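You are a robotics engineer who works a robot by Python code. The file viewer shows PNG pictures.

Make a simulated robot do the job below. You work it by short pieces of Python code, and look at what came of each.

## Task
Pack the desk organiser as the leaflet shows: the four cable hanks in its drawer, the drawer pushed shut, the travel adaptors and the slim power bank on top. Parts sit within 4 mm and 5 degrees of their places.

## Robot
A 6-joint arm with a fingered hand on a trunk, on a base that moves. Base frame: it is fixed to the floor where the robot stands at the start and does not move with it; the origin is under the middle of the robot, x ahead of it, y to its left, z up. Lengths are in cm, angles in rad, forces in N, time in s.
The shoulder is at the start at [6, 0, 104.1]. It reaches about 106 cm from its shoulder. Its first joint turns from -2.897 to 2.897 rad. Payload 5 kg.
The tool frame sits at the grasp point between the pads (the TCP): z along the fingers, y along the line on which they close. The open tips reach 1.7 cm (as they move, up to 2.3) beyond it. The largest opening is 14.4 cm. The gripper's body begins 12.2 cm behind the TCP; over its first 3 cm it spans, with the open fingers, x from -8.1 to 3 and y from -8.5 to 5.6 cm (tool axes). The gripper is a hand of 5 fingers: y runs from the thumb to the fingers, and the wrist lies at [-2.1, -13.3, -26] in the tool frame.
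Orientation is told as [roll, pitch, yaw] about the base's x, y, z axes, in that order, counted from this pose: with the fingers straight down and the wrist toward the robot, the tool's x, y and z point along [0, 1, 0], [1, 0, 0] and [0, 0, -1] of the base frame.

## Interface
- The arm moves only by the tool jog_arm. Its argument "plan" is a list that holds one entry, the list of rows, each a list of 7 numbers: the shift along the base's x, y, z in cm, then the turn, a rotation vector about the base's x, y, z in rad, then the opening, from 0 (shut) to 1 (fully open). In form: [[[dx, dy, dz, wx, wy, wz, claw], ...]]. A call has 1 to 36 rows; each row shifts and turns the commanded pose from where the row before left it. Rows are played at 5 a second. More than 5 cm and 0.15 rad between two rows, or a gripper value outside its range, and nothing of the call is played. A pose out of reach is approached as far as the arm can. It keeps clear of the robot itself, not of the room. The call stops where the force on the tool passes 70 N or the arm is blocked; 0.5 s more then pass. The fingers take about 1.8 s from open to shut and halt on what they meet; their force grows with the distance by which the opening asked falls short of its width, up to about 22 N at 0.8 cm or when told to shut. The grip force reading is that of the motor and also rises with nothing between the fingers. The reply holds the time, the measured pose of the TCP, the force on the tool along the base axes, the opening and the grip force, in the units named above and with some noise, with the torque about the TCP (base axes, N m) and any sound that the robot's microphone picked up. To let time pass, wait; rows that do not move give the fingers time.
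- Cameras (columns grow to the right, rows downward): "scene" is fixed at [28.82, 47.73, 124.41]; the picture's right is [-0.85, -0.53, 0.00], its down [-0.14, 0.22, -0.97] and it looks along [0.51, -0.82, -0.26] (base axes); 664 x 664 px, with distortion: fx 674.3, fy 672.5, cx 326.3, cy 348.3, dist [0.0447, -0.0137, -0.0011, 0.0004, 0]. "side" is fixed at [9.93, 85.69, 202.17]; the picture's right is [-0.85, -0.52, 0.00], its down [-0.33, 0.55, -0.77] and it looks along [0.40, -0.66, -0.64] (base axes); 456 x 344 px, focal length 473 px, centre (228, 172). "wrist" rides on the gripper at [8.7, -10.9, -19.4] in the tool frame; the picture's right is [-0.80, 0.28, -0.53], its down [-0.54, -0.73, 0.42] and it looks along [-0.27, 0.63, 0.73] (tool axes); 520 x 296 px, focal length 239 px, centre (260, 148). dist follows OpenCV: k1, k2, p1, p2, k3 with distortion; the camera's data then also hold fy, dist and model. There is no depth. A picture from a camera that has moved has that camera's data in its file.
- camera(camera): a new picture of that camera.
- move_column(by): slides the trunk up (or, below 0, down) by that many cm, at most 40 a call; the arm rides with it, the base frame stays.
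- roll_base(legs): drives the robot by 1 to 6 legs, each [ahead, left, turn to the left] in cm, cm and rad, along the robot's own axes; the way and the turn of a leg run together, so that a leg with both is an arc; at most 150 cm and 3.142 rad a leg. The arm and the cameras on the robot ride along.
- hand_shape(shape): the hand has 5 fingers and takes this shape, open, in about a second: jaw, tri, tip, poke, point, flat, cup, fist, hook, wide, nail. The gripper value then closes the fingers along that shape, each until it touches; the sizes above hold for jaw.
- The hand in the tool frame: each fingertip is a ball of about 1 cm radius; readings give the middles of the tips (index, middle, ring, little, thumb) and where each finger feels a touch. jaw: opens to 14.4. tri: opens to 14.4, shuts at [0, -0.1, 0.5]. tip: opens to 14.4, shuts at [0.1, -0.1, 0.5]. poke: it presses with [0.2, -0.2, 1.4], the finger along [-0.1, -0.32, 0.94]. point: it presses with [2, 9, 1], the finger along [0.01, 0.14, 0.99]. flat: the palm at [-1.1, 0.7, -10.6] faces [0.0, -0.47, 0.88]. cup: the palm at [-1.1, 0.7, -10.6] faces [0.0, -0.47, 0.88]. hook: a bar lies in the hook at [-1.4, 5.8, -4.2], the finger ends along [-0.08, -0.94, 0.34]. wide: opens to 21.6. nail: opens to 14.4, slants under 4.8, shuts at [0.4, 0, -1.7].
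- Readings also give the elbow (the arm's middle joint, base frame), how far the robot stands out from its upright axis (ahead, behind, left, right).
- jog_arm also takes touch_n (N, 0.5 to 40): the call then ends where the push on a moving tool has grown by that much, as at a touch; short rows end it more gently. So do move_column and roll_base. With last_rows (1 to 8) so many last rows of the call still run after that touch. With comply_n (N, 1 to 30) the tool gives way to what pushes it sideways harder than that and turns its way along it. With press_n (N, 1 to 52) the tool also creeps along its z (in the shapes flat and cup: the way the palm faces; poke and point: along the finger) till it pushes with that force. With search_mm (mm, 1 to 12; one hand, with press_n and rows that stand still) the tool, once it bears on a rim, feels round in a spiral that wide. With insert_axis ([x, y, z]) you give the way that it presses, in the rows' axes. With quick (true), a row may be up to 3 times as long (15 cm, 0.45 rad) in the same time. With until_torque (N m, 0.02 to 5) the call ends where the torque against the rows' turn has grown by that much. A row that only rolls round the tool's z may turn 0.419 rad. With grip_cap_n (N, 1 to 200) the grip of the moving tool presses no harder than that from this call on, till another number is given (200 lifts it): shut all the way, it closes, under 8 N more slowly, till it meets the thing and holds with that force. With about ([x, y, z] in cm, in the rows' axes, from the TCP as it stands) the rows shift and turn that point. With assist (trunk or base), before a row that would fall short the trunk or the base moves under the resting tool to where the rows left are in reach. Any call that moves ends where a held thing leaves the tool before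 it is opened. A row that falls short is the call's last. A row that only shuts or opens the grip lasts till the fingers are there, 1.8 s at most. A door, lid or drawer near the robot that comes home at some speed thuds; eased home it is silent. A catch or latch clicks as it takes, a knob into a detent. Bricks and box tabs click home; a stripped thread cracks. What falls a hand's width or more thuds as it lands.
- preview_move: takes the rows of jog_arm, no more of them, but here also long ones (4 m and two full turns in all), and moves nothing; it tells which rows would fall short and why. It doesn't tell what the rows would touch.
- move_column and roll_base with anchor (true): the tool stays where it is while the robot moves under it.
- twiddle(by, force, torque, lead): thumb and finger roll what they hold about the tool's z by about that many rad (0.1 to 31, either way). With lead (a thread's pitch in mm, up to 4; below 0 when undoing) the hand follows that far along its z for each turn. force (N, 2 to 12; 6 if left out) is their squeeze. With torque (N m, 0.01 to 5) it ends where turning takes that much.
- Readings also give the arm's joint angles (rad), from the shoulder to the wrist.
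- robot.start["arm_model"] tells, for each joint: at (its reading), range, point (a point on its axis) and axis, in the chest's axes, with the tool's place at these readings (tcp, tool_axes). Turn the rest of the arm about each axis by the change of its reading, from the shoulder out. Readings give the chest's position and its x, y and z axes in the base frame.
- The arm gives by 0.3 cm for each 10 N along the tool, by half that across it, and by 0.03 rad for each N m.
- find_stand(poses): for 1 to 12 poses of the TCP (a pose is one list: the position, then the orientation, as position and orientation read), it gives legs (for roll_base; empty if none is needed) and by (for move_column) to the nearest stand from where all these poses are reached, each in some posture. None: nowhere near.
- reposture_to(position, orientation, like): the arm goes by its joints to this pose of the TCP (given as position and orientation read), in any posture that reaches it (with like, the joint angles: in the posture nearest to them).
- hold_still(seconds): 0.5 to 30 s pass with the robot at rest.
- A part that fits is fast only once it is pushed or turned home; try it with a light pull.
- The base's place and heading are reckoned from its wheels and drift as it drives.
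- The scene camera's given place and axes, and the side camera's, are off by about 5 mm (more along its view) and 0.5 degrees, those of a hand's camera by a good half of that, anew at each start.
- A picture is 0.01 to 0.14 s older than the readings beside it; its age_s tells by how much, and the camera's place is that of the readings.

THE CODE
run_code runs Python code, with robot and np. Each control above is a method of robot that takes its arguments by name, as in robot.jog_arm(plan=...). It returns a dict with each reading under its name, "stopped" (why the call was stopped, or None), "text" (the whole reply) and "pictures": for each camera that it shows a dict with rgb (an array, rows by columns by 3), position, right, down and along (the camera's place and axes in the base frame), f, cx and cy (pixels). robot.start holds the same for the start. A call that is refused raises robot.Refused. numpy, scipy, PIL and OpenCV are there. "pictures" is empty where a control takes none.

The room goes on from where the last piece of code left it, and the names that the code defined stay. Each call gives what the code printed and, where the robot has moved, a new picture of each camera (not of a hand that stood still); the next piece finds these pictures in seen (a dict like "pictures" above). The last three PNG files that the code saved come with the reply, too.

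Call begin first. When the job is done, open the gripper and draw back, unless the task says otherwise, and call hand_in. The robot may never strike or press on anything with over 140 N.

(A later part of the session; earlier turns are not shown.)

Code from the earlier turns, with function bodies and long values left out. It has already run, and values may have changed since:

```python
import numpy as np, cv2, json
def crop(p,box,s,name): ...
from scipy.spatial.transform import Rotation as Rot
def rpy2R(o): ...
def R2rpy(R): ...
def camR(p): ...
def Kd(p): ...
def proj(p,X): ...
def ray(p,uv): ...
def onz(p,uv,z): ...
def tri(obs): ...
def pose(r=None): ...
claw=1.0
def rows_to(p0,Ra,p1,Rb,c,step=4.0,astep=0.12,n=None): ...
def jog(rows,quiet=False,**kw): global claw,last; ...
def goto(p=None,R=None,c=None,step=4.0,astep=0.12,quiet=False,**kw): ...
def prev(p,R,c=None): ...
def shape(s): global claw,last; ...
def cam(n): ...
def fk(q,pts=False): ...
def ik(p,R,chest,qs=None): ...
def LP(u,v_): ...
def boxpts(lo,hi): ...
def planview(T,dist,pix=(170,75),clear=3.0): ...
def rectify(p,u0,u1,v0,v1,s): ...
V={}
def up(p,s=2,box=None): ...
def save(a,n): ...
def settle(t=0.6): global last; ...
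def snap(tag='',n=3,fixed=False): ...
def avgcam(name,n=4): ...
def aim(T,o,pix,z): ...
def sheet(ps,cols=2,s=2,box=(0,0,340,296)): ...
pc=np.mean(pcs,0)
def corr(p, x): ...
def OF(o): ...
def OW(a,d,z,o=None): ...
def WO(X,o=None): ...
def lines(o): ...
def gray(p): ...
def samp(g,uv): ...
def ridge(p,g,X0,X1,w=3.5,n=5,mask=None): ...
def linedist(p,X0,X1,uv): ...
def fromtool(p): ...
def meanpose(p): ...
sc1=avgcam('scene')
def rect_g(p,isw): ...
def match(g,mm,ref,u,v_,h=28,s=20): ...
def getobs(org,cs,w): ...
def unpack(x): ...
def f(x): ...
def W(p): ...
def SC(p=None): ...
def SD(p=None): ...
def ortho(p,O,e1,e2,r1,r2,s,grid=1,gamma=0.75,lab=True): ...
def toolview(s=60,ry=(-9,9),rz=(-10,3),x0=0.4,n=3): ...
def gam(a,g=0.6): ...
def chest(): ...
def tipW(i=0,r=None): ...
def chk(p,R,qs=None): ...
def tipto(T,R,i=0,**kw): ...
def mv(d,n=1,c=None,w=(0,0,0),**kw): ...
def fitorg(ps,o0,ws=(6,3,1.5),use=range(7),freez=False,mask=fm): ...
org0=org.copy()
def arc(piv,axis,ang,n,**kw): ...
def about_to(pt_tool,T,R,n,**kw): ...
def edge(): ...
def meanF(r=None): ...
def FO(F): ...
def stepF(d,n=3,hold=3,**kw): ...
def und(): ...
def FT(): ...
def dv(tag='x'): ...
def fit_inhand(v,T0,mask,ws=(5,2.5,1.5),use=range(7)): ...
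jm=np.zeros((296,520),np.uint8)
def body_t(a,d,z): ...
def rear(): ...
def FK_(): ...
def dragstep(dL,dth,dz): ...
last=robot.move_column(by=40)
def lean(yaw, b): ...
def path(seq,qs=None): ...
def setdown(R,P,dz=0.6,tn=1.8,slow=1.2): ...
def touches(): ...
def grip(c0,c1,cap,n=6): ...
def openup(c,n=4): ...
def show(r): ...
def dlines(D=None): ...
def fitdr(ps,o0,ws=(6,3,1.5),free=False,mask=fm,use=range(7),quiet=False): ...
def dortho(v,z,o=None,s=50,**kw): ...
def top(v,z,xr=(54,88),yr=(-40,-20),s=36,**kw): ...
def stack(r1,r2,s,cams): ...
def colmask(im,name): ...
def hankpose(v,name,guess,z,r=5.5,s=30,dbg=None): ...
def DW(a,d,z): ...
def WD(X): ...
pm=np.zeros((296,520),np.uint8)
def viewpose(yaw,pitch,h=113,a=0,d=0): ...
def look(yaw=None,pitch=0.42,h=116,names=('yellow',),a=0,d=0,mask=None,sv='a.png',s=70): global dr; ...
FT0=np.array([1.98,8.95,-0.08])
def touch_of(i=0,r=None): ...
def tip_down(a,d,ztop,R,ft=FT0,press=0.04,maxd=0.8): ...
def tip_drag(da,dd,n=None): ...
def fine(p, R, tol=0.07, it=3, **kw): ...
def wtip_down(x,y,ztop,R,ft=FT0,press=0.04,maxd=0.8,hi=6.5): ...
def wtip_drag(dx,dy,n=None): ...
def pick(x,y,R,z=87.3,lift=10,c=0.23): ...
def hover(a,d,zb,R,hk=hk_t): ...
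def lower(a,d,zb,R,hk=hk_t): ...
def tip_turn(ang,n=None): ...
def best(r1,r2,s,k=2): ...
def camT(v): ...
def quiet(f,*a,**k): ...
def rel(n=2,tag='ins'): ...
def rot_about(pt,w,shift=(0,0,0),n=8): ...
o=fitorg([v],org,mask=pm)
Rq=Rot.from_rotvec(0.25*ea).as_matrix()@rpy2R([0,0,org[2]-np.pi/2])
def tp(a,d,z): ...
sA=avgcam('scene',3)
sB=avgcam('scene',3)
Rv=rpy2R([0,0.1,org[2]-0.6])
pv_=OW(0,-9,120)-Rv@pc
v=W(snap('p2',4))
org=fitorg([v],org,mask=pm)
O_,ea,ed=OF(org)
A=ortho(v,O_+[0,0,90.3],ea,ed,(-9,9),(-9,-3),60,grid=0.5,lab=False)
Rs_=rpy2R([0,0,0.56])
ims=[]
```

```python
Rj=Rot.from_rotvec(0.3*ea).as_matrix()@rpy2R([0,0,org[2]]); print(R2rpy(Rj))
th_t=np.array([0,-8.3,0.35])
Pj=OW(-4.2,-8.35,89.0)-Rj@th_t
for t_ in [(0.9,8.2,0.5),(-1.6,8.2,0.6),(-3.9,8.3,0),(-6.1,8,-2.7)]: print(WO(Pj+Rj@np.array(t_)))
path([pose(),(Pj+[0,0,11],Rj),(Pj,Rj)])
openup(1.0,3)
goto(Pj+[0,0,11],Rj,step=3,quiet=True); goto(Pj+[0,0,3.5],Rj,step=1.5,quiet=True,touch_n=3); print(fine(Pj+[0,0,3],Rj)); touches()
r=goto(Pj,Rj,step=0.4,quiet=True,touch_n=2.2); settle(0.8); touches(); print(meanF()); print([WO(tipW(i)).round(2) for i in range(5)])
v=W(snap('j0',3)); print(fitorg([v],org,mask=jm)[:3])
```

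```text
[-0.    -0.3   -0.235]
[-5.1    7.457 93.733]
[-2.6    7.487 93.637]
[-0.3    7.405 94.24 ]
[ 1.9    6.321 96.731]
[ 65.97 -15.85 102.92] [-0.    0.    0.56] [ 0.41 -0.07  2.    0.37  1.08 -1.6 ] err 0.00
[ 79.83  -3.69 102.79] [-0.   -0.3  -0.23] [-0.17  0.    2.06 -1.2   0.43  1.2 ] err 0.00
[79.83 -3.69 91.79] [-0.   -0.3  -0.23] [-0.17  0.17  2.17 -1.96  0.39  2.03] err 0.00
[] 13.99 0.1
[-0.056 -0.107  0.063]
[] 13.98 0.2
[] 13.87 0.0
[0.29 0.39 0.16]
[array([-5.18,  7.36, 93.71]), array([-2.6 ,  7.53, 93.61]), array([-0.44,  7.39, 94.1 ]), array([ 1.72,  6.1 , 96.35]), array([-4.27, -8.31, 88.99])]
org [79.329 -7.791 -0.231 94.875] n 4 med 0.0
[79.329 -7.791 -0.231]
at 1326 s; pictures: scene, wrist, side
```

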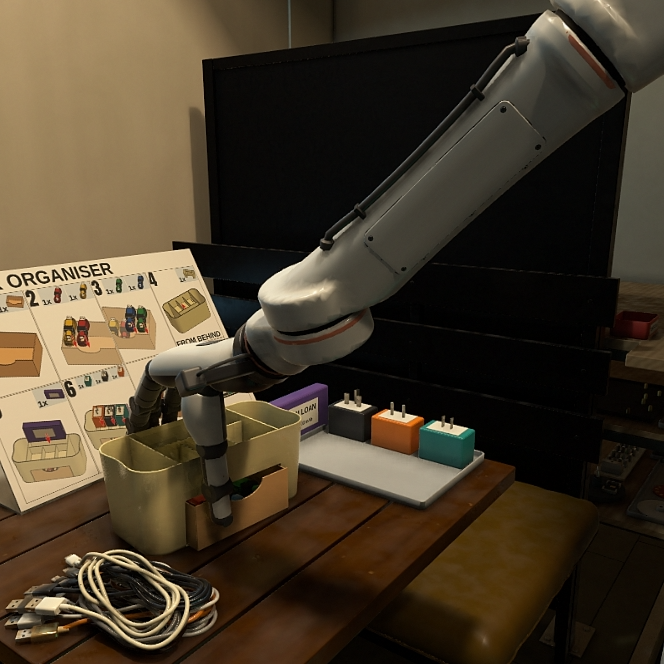

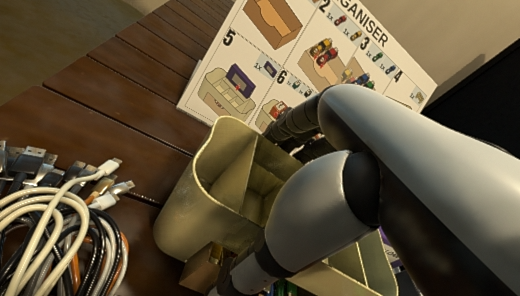

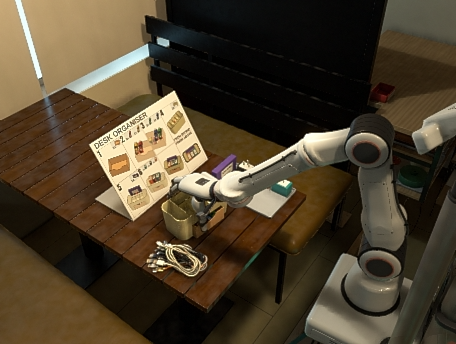

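```python
def sq(dc,follow=0.0,n=5,cap=4):
    # close by dc; follow=1: fingers stay still, 0: symmetric
    h=dc*14.4/2; sh=ed*h*np.cos(0.3)*follow+np.array([0,0,-h*np.sin(0.3)]); c0=claw
    r=jog([[*map(float,sh/n),0,0,0,c0-dc*(i+1)/n] for i in range(n)],grip_cap_n=cap,quiet=True); t=r['text']; settle(0.8)
    print('c %.3f w %.2f gf %.1f'%(claw,last['width'],last['grip_force']),'thumb',WO(tipW(4)).round(2),'idx',WO(tipW(0)).round(2),[touch_of(i) is not None for i in range(5)],meanF(),[l for l in t.split('\n') if 'sound' in l or 'hear' in l])
crops=[]
def cr(): crops.append(up(avgcam('scene',3)['rgb'][440:565,160:310],3))
cr()
sq(0.05); sq(0.035); cr(); sq(0.035,0.5); cr()
save(np.hstack(crops),'a.png')
```

```text
c 0.950 w 13.67 gf 0.0 thumb [-4.34 -8.17 89.05] idx [-5.21  7.08 93.55] [False, False, False, False, False] [-0.14  0.1   0.2 ] []
c 0.915 w 13.36 gf 0.0 thumb [-4.33 -7.7  88.92] idx [-5.12  7.02 93.3 ] [False, False, False, False, False] [-0.55  0.2  -0.19] []
t 1331.8 pos [79.92, -3.65, 91.66] ori [0.0, -0.297, -0.236] F [-0.5, 0.0, -0.3] w 13.19 gf 4.3 stop stopped in row 4: the held thing left the tool; the commande
   | touch: [[0.95, 6.04, -1.73], -, -, -, [0.0, -6.34, 0.87]]
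c 0.880 w 13.19 gf 4.2 thumb [-4.27 -7.31 89.03] idx [-5.06  6.62 93.13] [True, False, False, False, True] [ 0.15  0.07 -0.19] []
at 1333 s; pictures: scene, wrist, side, a.png
```

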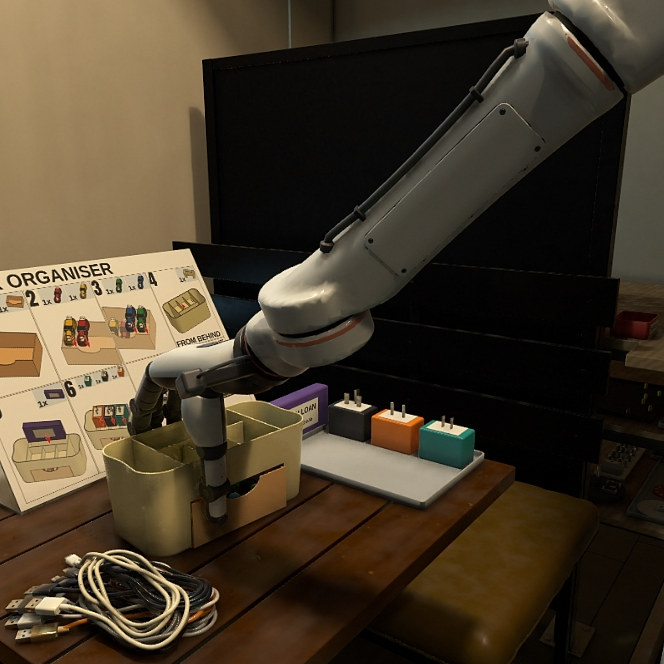

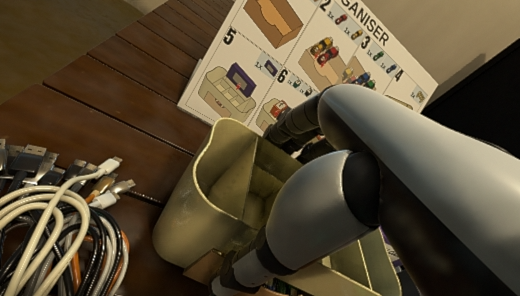

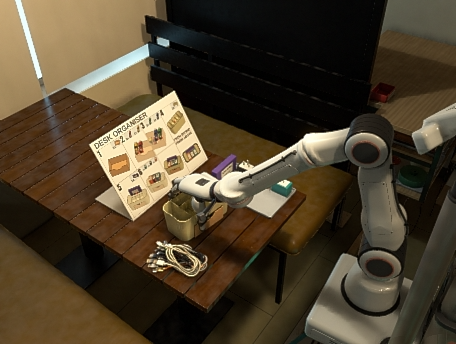

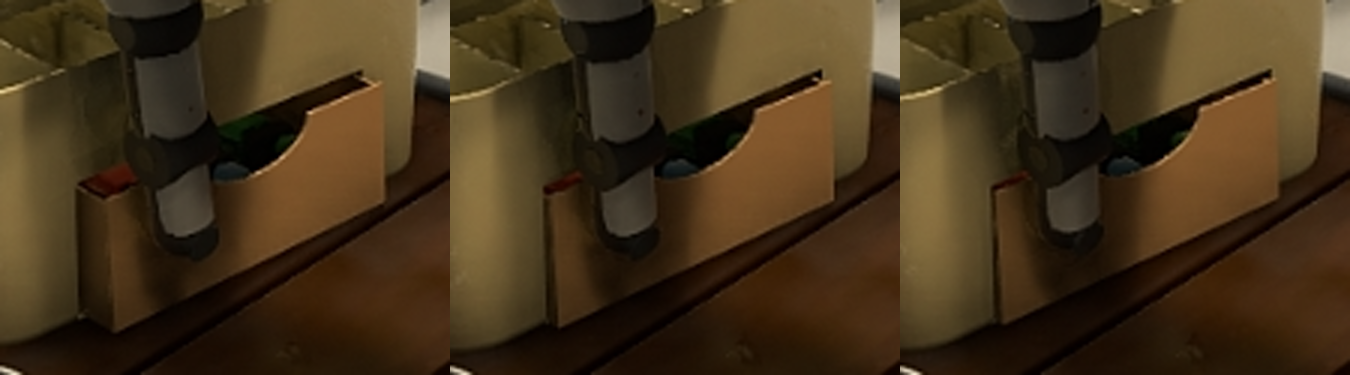

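```python
crops=[]; cr()
for cap in (5.5,7):
    r=jog([[0,0,0,0,0,0,0.88]]*5,grip_cap_n=cap,quiet=True); print([l for l in r['text'].split('\n') if not any(l.startswith(k) for k in ('joint','elbow','trunk','robot x','stands','chest','fingert'))]); settle(0.8); cr()
    print(WO(tipW(4)).round(2),WO(tipW(0)).round(2),last['width'],last['grip_force'])
    if last['width']<12.9: break
save(np.hstack(crops),'a.png')
```

```text
['clock: 1334.0', 'position: [79.91, -3.65, 91.67]', 'orientation: [0.0, -0.297, -0.236]', 'ft_force: [0.2, -0.5, -0.1]', 'mean force: [0.55, -0.14, 0.06]', 'wrist_torque: [0.02, 0.0, -0.02]', 'width: 12.59', 'grip_force: 0.1', 'shape: jaw']
[-4.23 -7.41 89.07] [-5.12  6.7  93.23] 12.59 0.1
at 1335 s; pictures: scene, wrist, side, a.png
```

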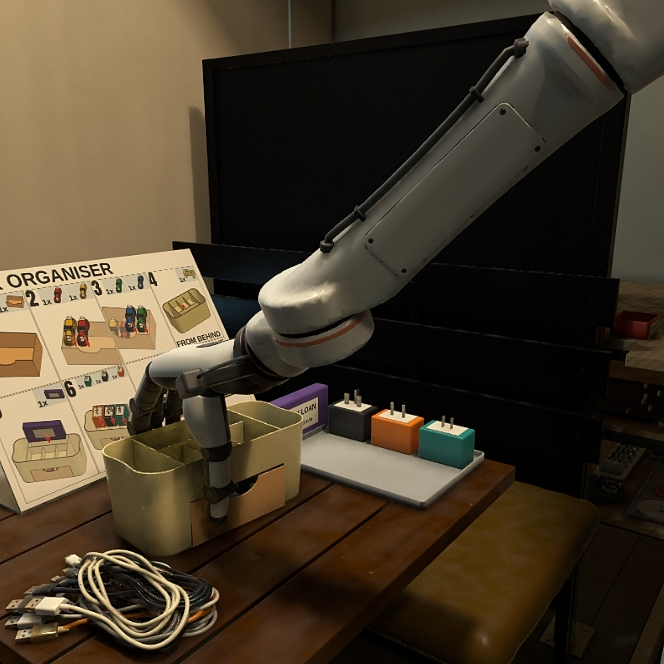

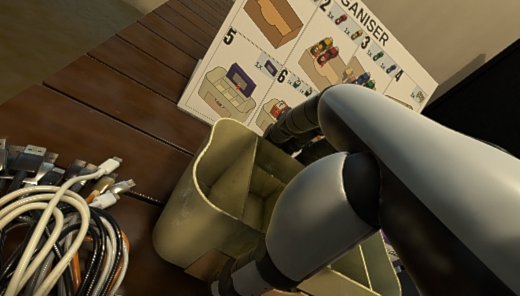

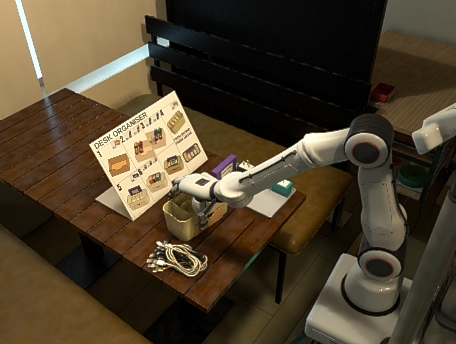

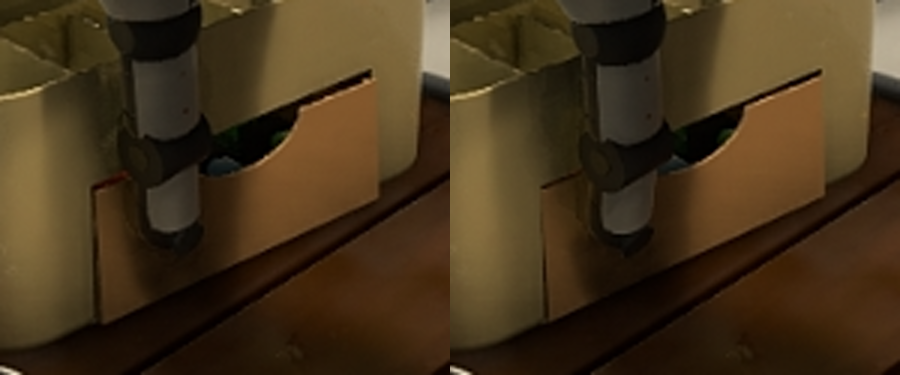

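```python
def frontview(p,o,s=55,g=0.7):
    O,a_,d_=OF(o); return ortho(p,O+d_*-5.1+[0,0,85],a_,np.array([0,0,1])-d_*0.048,(-8,8),(-0.7,6.5),s,grid=0,gamma=g)
sq(0.023,0.6,cap=5.5)
sc=SC(); o=fitorg([sc],org); s1=SC(sc1); o1=fitorg([s1],org0)
save(np.vstack([frontview(s1,o1),frontview(sc,o)]),'a.png')
```

```text
c 0.857 w 12.37 gf 0.0 thumb [-4.25 -7.33 88.94] idx [-5.04  6.56 93.  ] [False, False, False, False, False] [-0.08 -0.13  0.03] []
org [78.847 -7.714 -0.208 94.875] n 20 med 0.09
org [78.785 -7.603 -0.295 94.875] n 34 med 0.11
at 1337 s; pictures: scene, wrist, side, a.png
```

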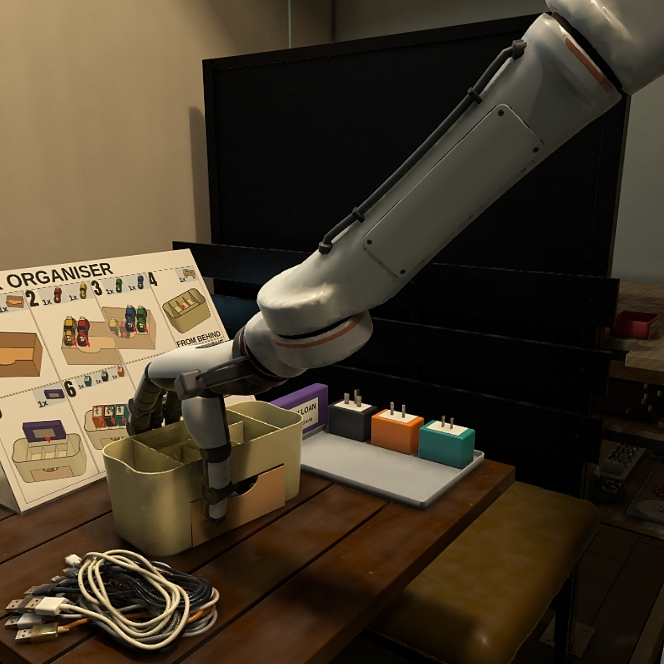

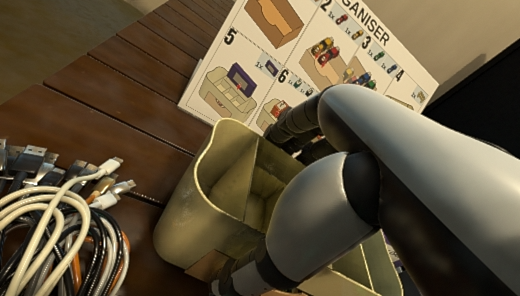

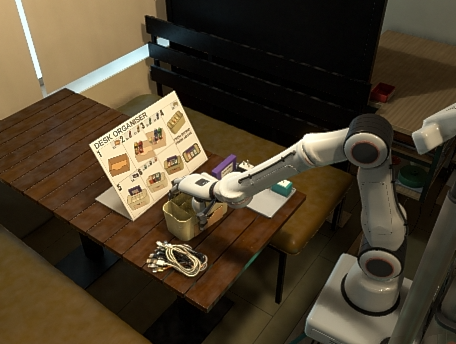

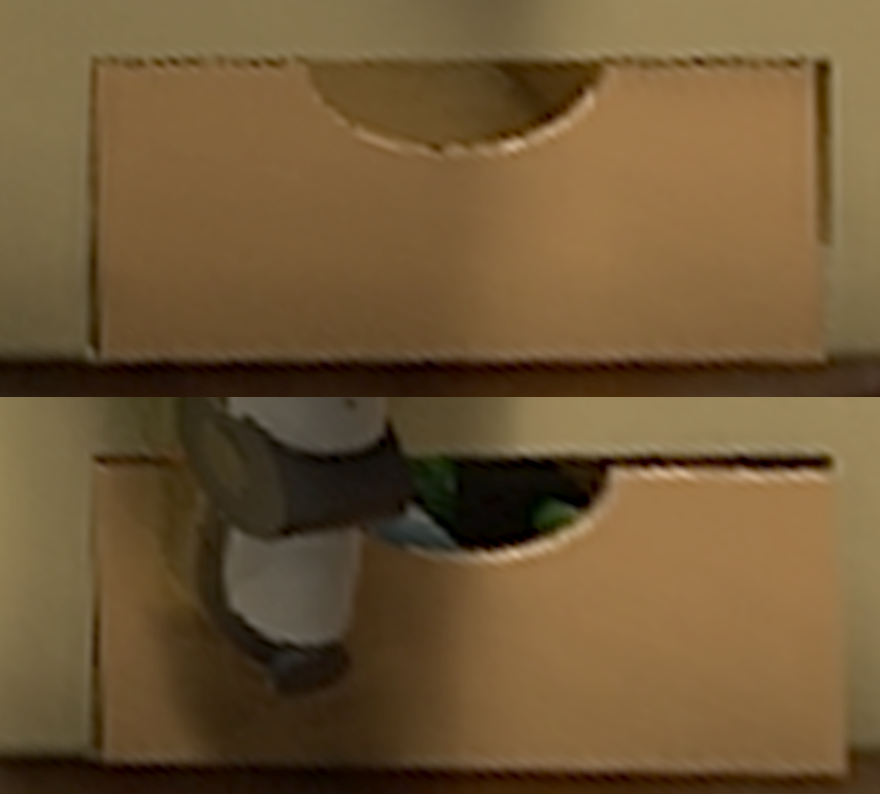

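```python
org=o.copy(); org[0]-=0.085; org[1]-=0.02; O_,ea,ed=OF(org)
print(WO(tipW(4)),WO(tipW(0)))
openup(0.95,4); print(WO(tipW(4)),WO(tipW(0)))
Rj=Rot.from_rotvec(0.3*ea).as_matrix()@rpy2R([0,0,org[2]])
th=np.array(last['fingertips'][4]); Pj=OW(4.3,-7.15,89.0)-Rj@th
print(WO(Pj),WO(pose()[0]),[WO(Pj+Rj@np.array(t_)).round(2) for t_ in last['fingertips']])
r=goto(Pj,Rj,step=0.5,quiet=True,touch_n=2.2); print(fine(Pj,Rj)); touches(); print([WO(tipW(i)).round(2) for i in range(5)])
sc=SC(); o=fitorg([sc],org); save(np.vstack([frontview(s1,o1),frontview(sc,o)]),'a.png')
```

```text
[-4.402 -6.596 88.941] [-4.822  7.311 93.004]
[] 13.51 0.0
[-4.401 -7.17  88.729] [-4.889  7.896 93.281]
[ 4.31   0.296 91.764] [-4.182  0.281 91.47 ] [array([ 3.39,  7.88, 93.6 ]), array([ 5.75,  7.92, 93.54]), array([ 8.21,  7.86, 93.97]), array([10.37,  6.92, 96.42]), array([ 4.3 , -7.15, 89.  ])]
[-0.071 -0.218 -0.044]
[] 13.51 0.0
[array([ 3.63,  7.86, 93.53]), array([ 5.99,  7.9 , 93.47]), array([ 8.45,  7.84, 93.9 ]), array([10.6 ,  6.9 , 96.35]), array([ 4.52, -7.18, 88.98])]
org [78.801 -7.717 -0.205 94.875] n 31 med 0.11
at 1347 s; pictures: scene, wrist, side, a.png
```

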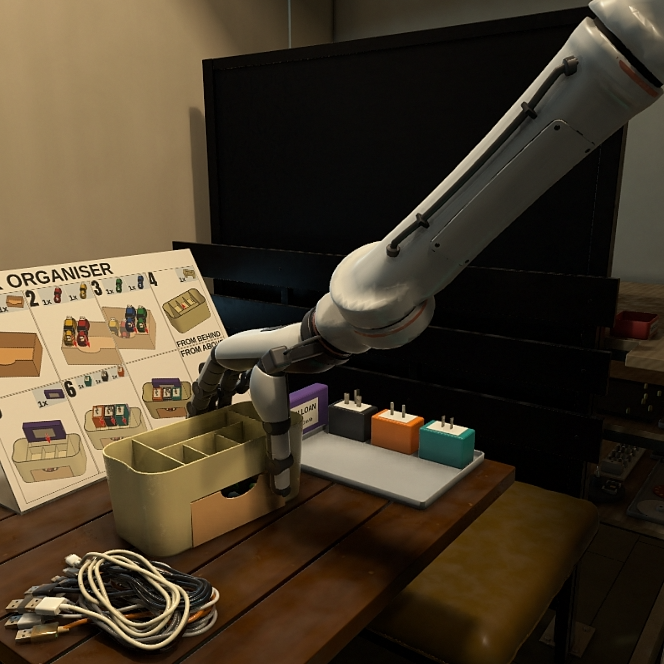

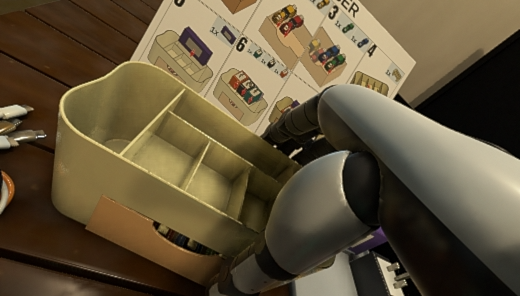

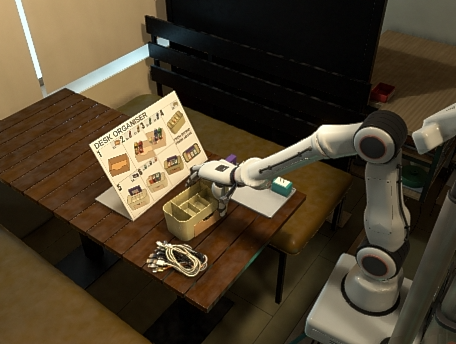

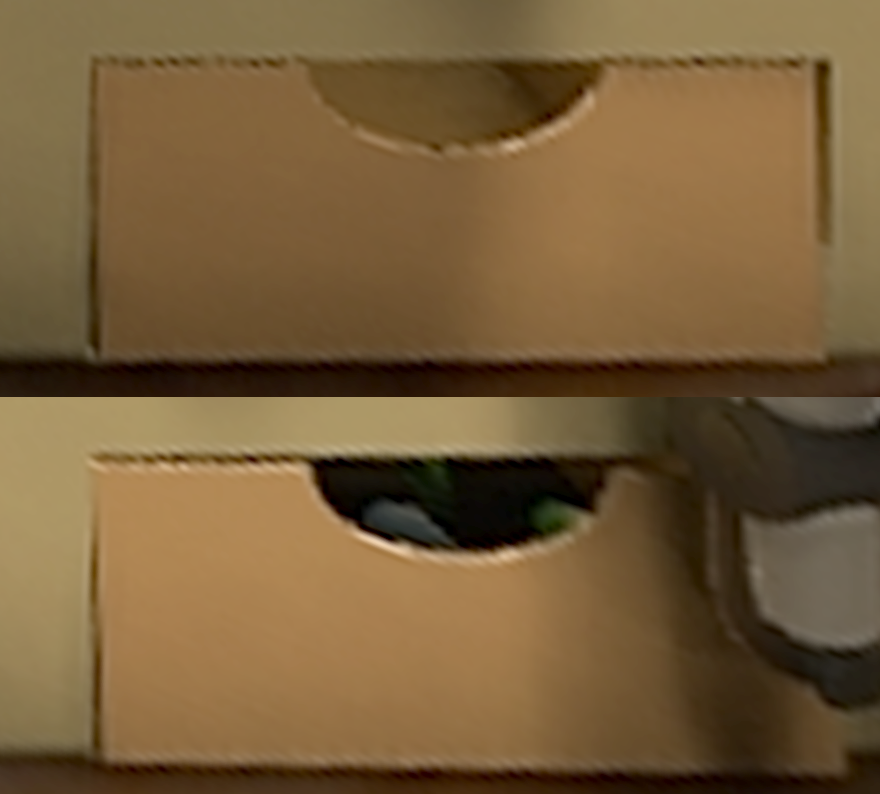

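```python
ims=[frontview(s1,o1)]
def fv_():
    sc=SC(); o=fitorg([sc],org); ims.append(frontview(sc,o))
sq(0.07,-0.1,n=8,cap=5.5); sq(0.04,0,cap=5.5); fv_(); sq(0.023,0.5,cap=5.5); fv_()
save(np.vstack(ims),'a.png')
```

```text
c 0.880 w 12.55 gf 0.0 thumb [ 4.4  -6.87 88.85] idx [ 3.53  7.31 93.13] [False, False, False, False, False] [-0.04  0.01 -0.25] []
c 0.840 w 12.36 gf 0.0 thumb [ 4.37 -6.47 89.  ] idx [ 3.65  7.27 93.04] [True, False, False, False, True] [-0.11  0.14  0.17] []
org [78.806 -7.717 -0.205 94.875] n 31 med 0.19
c 0.817 w 11.66 gf 0.0 thumb [ 4.4  -6.22 89.08] idx [ 3.67  7.13 92.94] [True, False, False, False, False] [ 0.2  -0.2   0.44] []
org [78.794 -7.713 -0.206 94.875] n 30 med 0.2
at 1354 s; pictures: scene, wrist, side, a.png
```

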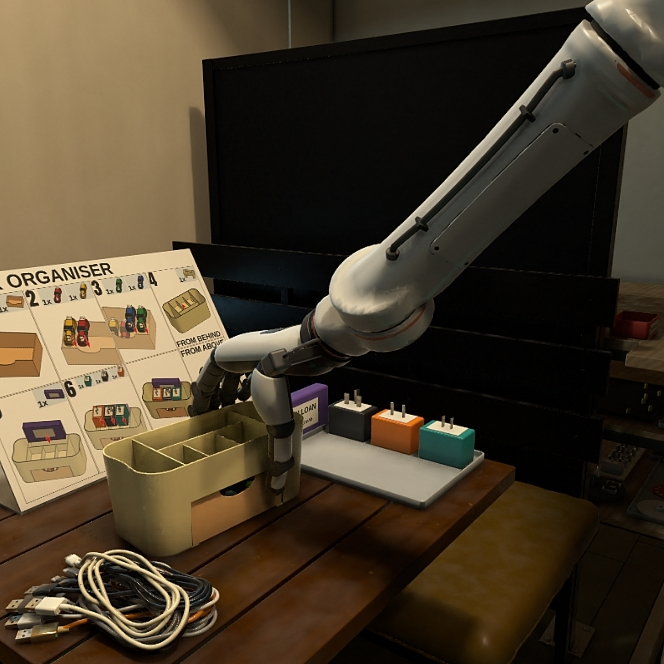

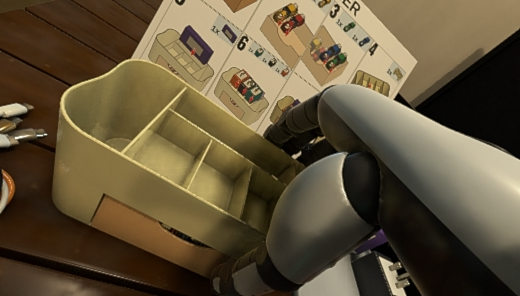

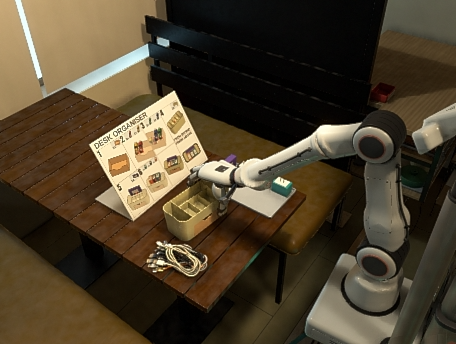

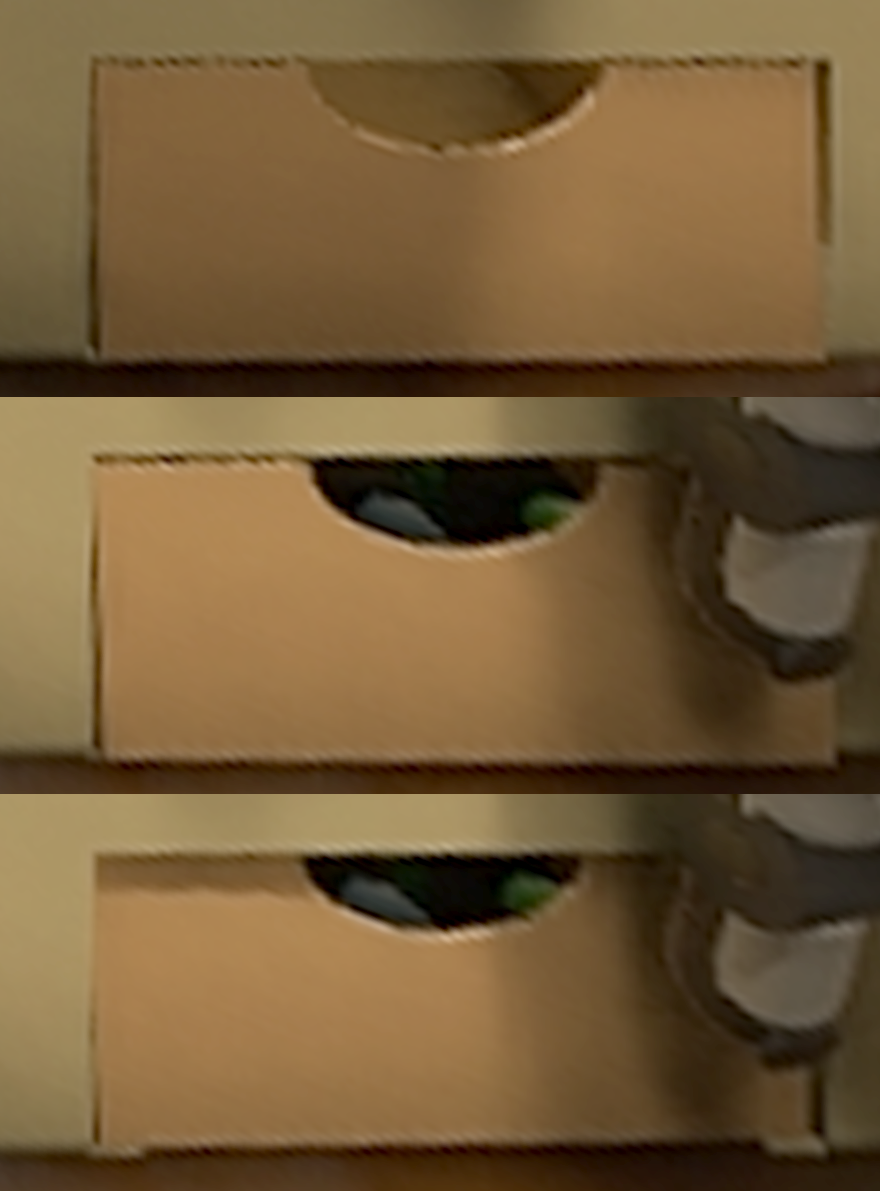

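```python
openup(0.96,5); mv([0,0,4],6,quiet=True); mv([0,0,9],4,quiet=True)
goto([66,-10,104],rpy2R([0,0,-0.3]),quiet=True); shape('point')
Rv=rpy2R([0,-0.1,org[2]+0.1]); pv_=OW(-1,-21,112)-Rv@pc; chk(pv_,Rv); print(WO(pv_+Rv@FT0))
sc=SC(); o=fitorg([sc],org); 
save(np.vstack([frontview(s1,o1,s=70),frontview(sc,o,s=70)]),'a.png')
```

```text
['touch: [[0.99, 5.58, -2.07], -, -, -, -]'] 13.64 0.1
t 1362.5 pos [65.94, -10.07, 103.85] ori [0.0, 0.0, -0.302] F [0.3, 0.5, 0.9] w 0.0 gf 0.0 stop 
[[1.91, 8.81, 0.21], [-1.32, -1.12, -7.89], [-3.55, -1.45, -8.22], [-5.2, -1.51, -8.6], [2.67, 4.7, -3.8]]
[ 70.22 -12.43  93.79] [ 0.   -0.1  -0.11] [ 0.13 -0.07  2.28  0.03  0.22 -0.15] err 0.00
[ 3.503  1.267 94.763]
org [78.419 -7.641 -0.226 94.875] n 35 med 0.1
at 1363 s; pictures: scene, wrist, side, a.png
```

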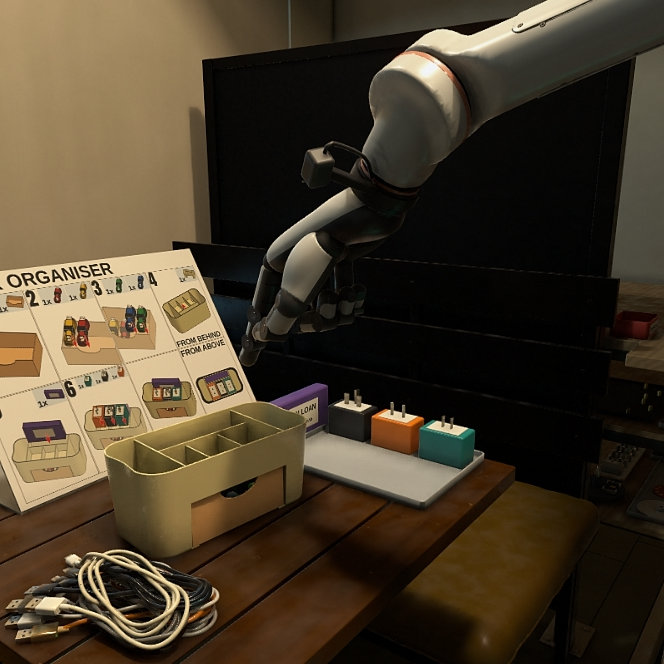

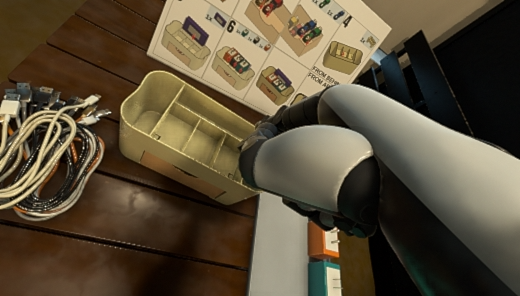

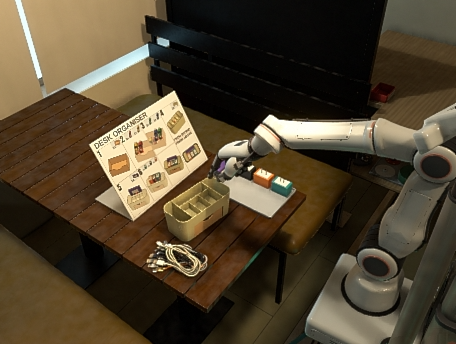

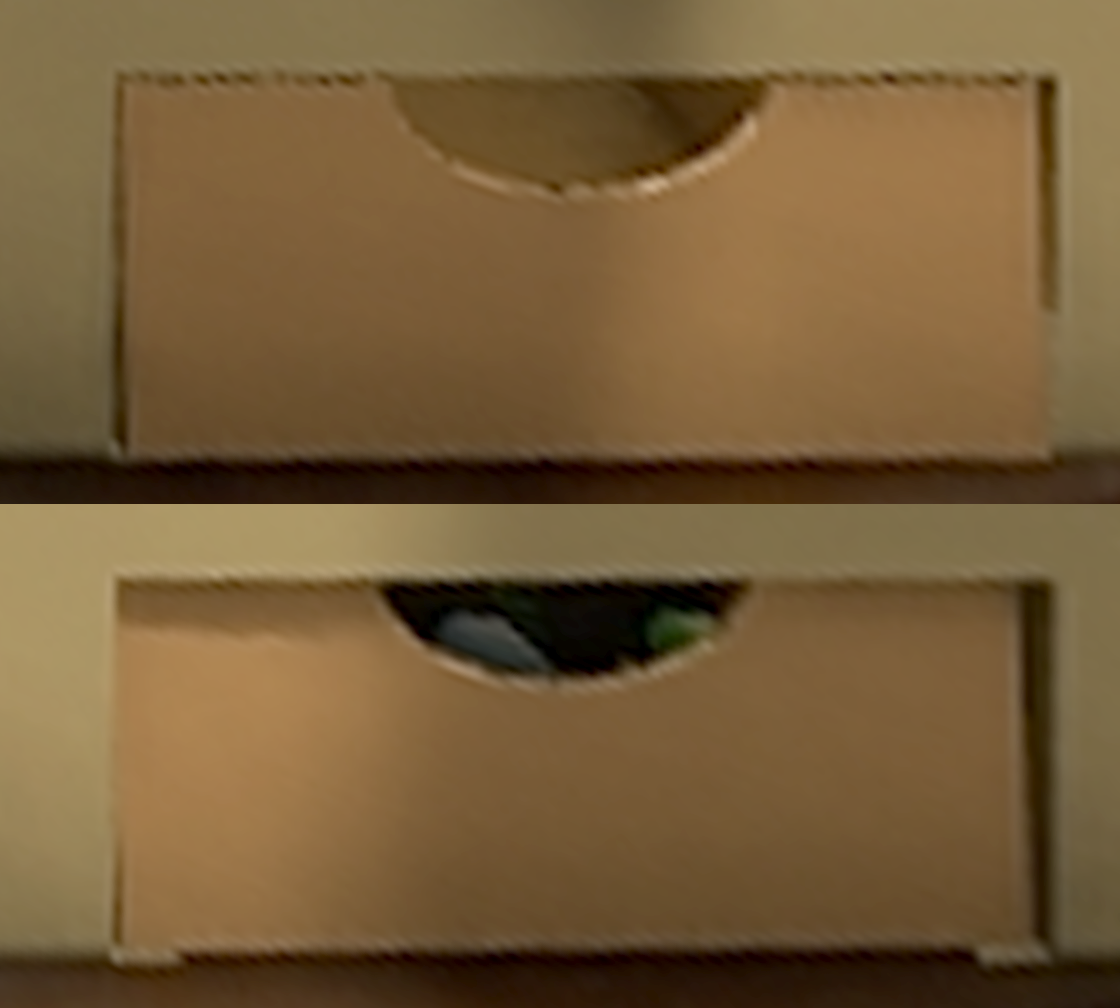

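```python
Rv=rpy2R([0,0.1,org[2]-0.6]); pv_=OW(0,-9,120)-Rv@pc
goto(pv_,Rv,step=3,quiet=True); v=W(snap('p3',4)); org=fitorg([v],org,mask=pm); O_,ea,ed=OF(org)
Rq=Rot.from_rotvec(0.3*ea).as_matrix()@rpy2R([0,0,org[2]-np.pi/2])
def nudge(vrow=1.7,over=1.5):
    dc=-5.42-1.05; start=dc+over-3*vrow
    goto(tp(0,start,99),Rq,step=2.5,quiet=True); goto(tp(0,start,92.5),Rq,step=2,quiet=True,touch_n=3); print(fine(tp(0,start,91.65),Rq)); touches()
    r=mv(ed*3*vrow,3,quiet=True); settle(0.6); print(WO(tipW()),[touch_of(i) for i in range(5)],meanF())
    mv(-ed*2,4,quiet=True); mv(np.array([0,0,9])-ed*1,4,quiet=True)
    Rv=rpy2R([0,0.1,org[2]-0.6]); goto(OW(0,-8,120)-Rv@pc,Rv,step=3,quiet=True)
nudge()
g=org.copy(); g[:2]+=1.4*ed[:2]
v=W(snap('p4',4)); org=fitorg([v],g,mask=pm,ws=(9,4,1.5)); O_,ea,ed=OF(org)
sc=SC(); o=fitorg([sc],org); 
save(np.vstack([frontview(s1,o1,s=70),frontview(sc,o,s=70)]),'a.png')
```

```text
org [78.423 -7.809 -0.229 94.875] n 31 med 0.29
[0.    0.132 0.142]
[] 0.0 0.0
[-0.029 -5.142 91.56 ] [None, None, None, None, None] [-0.36  0.37  0.09]
org [79.873 -8.245 -0.234 94.875] n 31 med 0.04
org [79.844 -8.039 -0.235 94.875] n 35 med 0.09
at 1383 s; pictures: scene, wrist, side, a.png
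```

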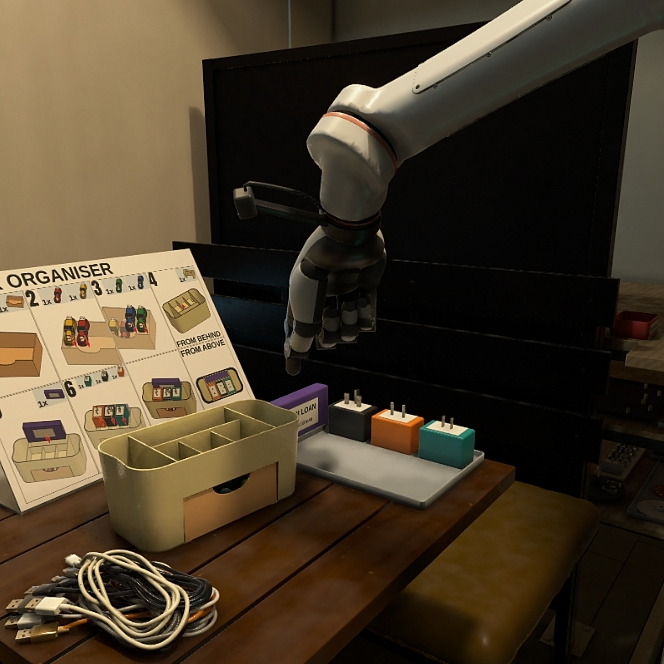

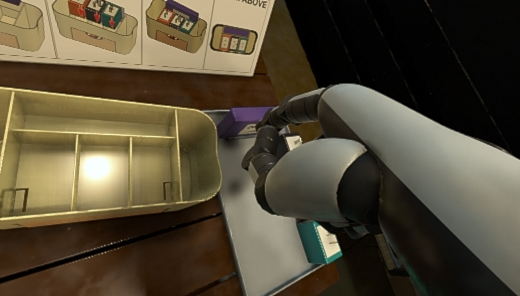

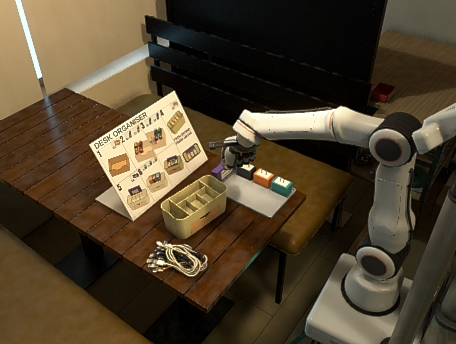

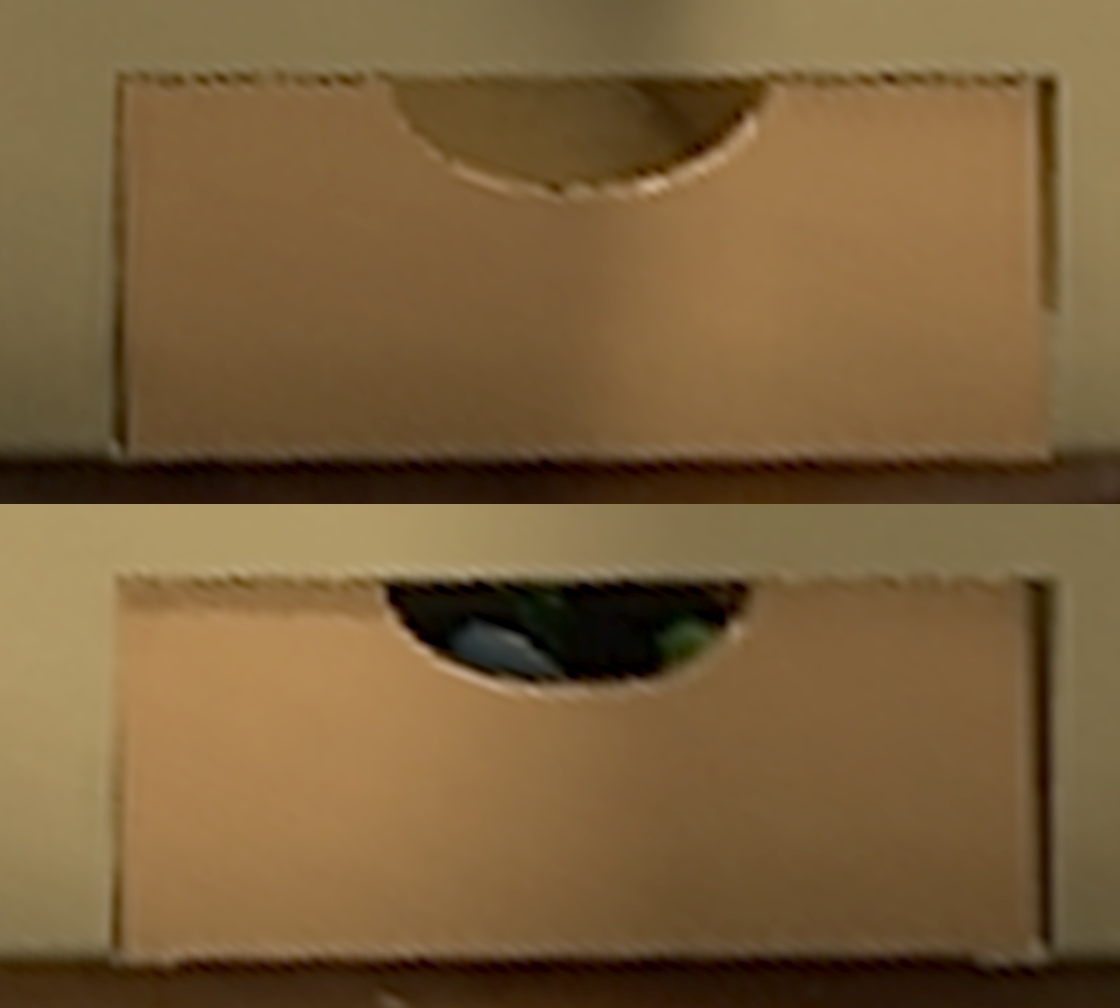

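```python
def camto(c,yaw,pitch,tag,roll=0):
    R=rpy2R([roll,pitch,yaw]); P=np.array(c,float)-R@pc; chk(P,R); print(' tip',(P+R@FT0).round(1))
    assert min((P+R@FT0)[2],P[2])>96.3
    goto(P,R,step=3,quiet=True); return W(snap(tag,4))
tA=camto([80,-27,119],-0.7,0.35,'tA')
tB=camto([68,-30,118],-0.9,0.35,'tB')
tC=camto([72,-37,119],0.3,0.25,'tC')
tD=camto([80,-35,118],0.0,-0.15,'tD')
save(np.vstack([np.hstack([tA['rgb'],tB['rgb']]),np.hstack([tC['rgb'],tD['rgb']])]),'a.png')
```

```text
[ 77.17 -35.97  97.03] [ 0.    0.35 -0.7 ] [ 0.46  0.51  1.32 -0.41  1.2  -0.06] err 0.00
 tip [ 84.9 -39.9  94. ]
Traceback (most recent call last):
  File "code126", line 5, in <module>
    tA=camto([80,-27,119],-0.7,0.35,'tA')
  File "code126", line 3, in camto
    assert min((P+R@FT0)[2],P[2])>96.3
           ^^^^^^^^^^^^^^^^^^^^^^^^^^^
AssertionError
at 1383 s; pictures: none, as the robot has not moved
```

```python
def camto(c,yaw,pitch,tag,roll=0,zmin=96.5):
    R=rpy2R([roll,pitch,yaw]); P=np.array(c,float)-R@pc; lo=min((P+R@FT0)[2],P[2]+2)
    if lo<zmin: P[2]+=zmin-lo
    chk(P,R)
    goto(P,R,step=3,quiet=True); return W(snap(tag,4))
tA=camto([80,-27,119],-0.7,0.35,'tA')
tB=camto([68,-30,118],-0.9,0.35,'tB')
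tC=camto([68,-37,119],0.0,0.3,'tC')
tD=camto([78,-37,118],-0.2,0.3,'tD')
save(np.vstack([np.hstack([tA['rgb'],tB['rgb']]),np.hstack([tC['rgb'],tD['rgb']])]),'a.png')
```

```text
[ 77.17 -35.97  99.49] [ 0.    0.35 -0.7 ] [ 0.46  0.5   1.28 -0.43  1.26 -0.08] err 0.00
[ 63.44 -38.23  99.49] [ 0.    0.35 -0.9 ] [ 0.6   0.19  1.72 -0.41  1.12  0.04] err 0.00
[ 72.71 -45.68  99.07] [0.  0.3 0. ] [ 0.67  0.57  1.18 -0.13  1.32 -1.12] err 0.00
[ 80.89 -46.45  99.07] [ 0.   0.3 -0.2] [ 0.6   0.82  0.79 -0.27  1.44 -0.84] err 0.00
at 1392 s; pictures: scene, wrist, side, a.png
```

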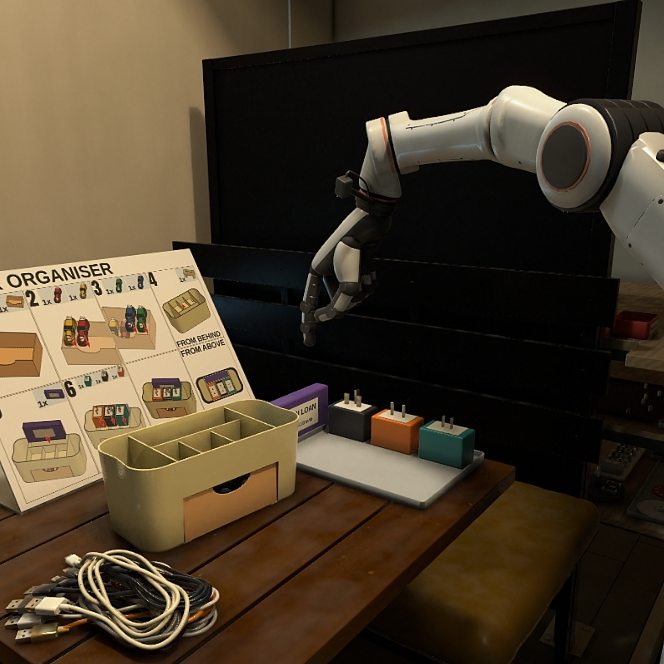

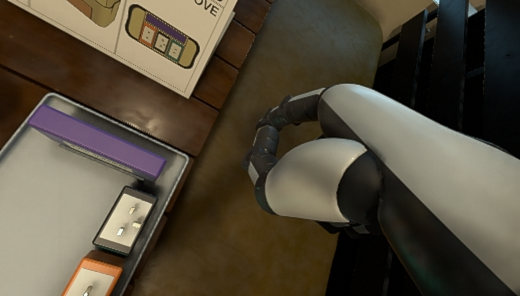

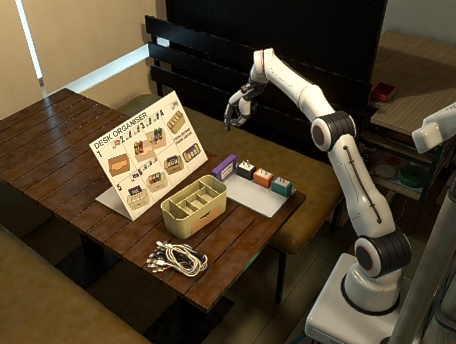

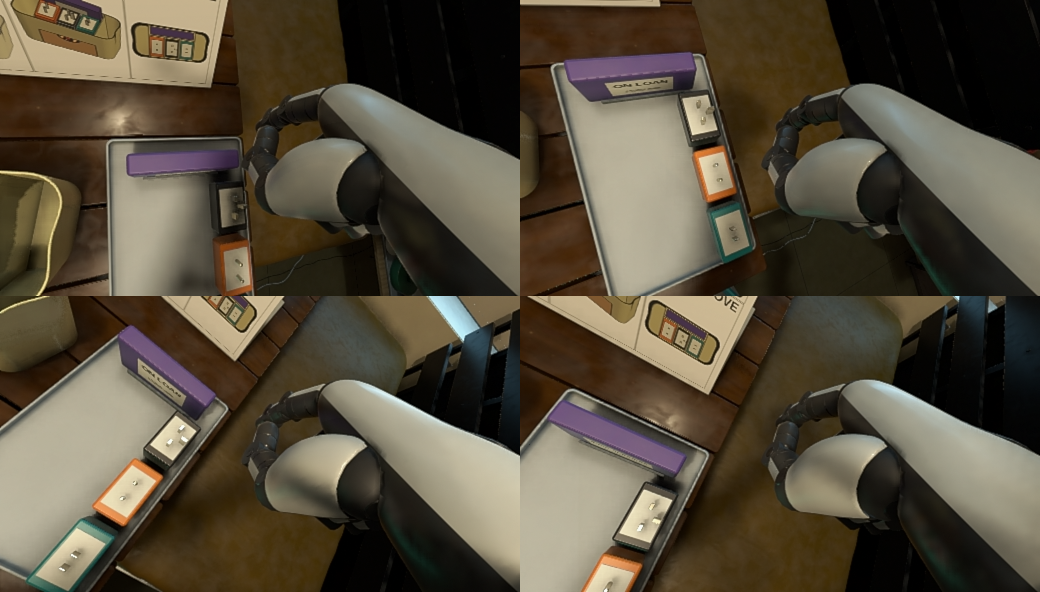

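```python
save(np.vstack([top(t_,92.2,xr=(79,85),yr=(-39,-23),s=65) for t_ in (tA,tB,tD)]),'a.png')
save(np.hstack([top(t_,89.9,xr=(55,81),yr=(-39.5,-32),s=44) for t_ in (tA,tB,tC,tD)]),'b.png')
cands=[W(k) for k in V if V[k]['rgb'].shape[0]==296]
save(np.vstack([np.hstack(best((10,20),(-11.5,-4.5),70,2)),np.hstack(best((0.3,10.3),(-11.5,-3),70,2))]),'c.png')
```

```text
[(np.float64(7.4), 'tA'), (np.float64(6.0), 't2')]
[(np.float64(6.1), 'b0'), (np.float64(5.9), 'c2')]
at 1392 s; pictures: a.png, b.png, c.png
```

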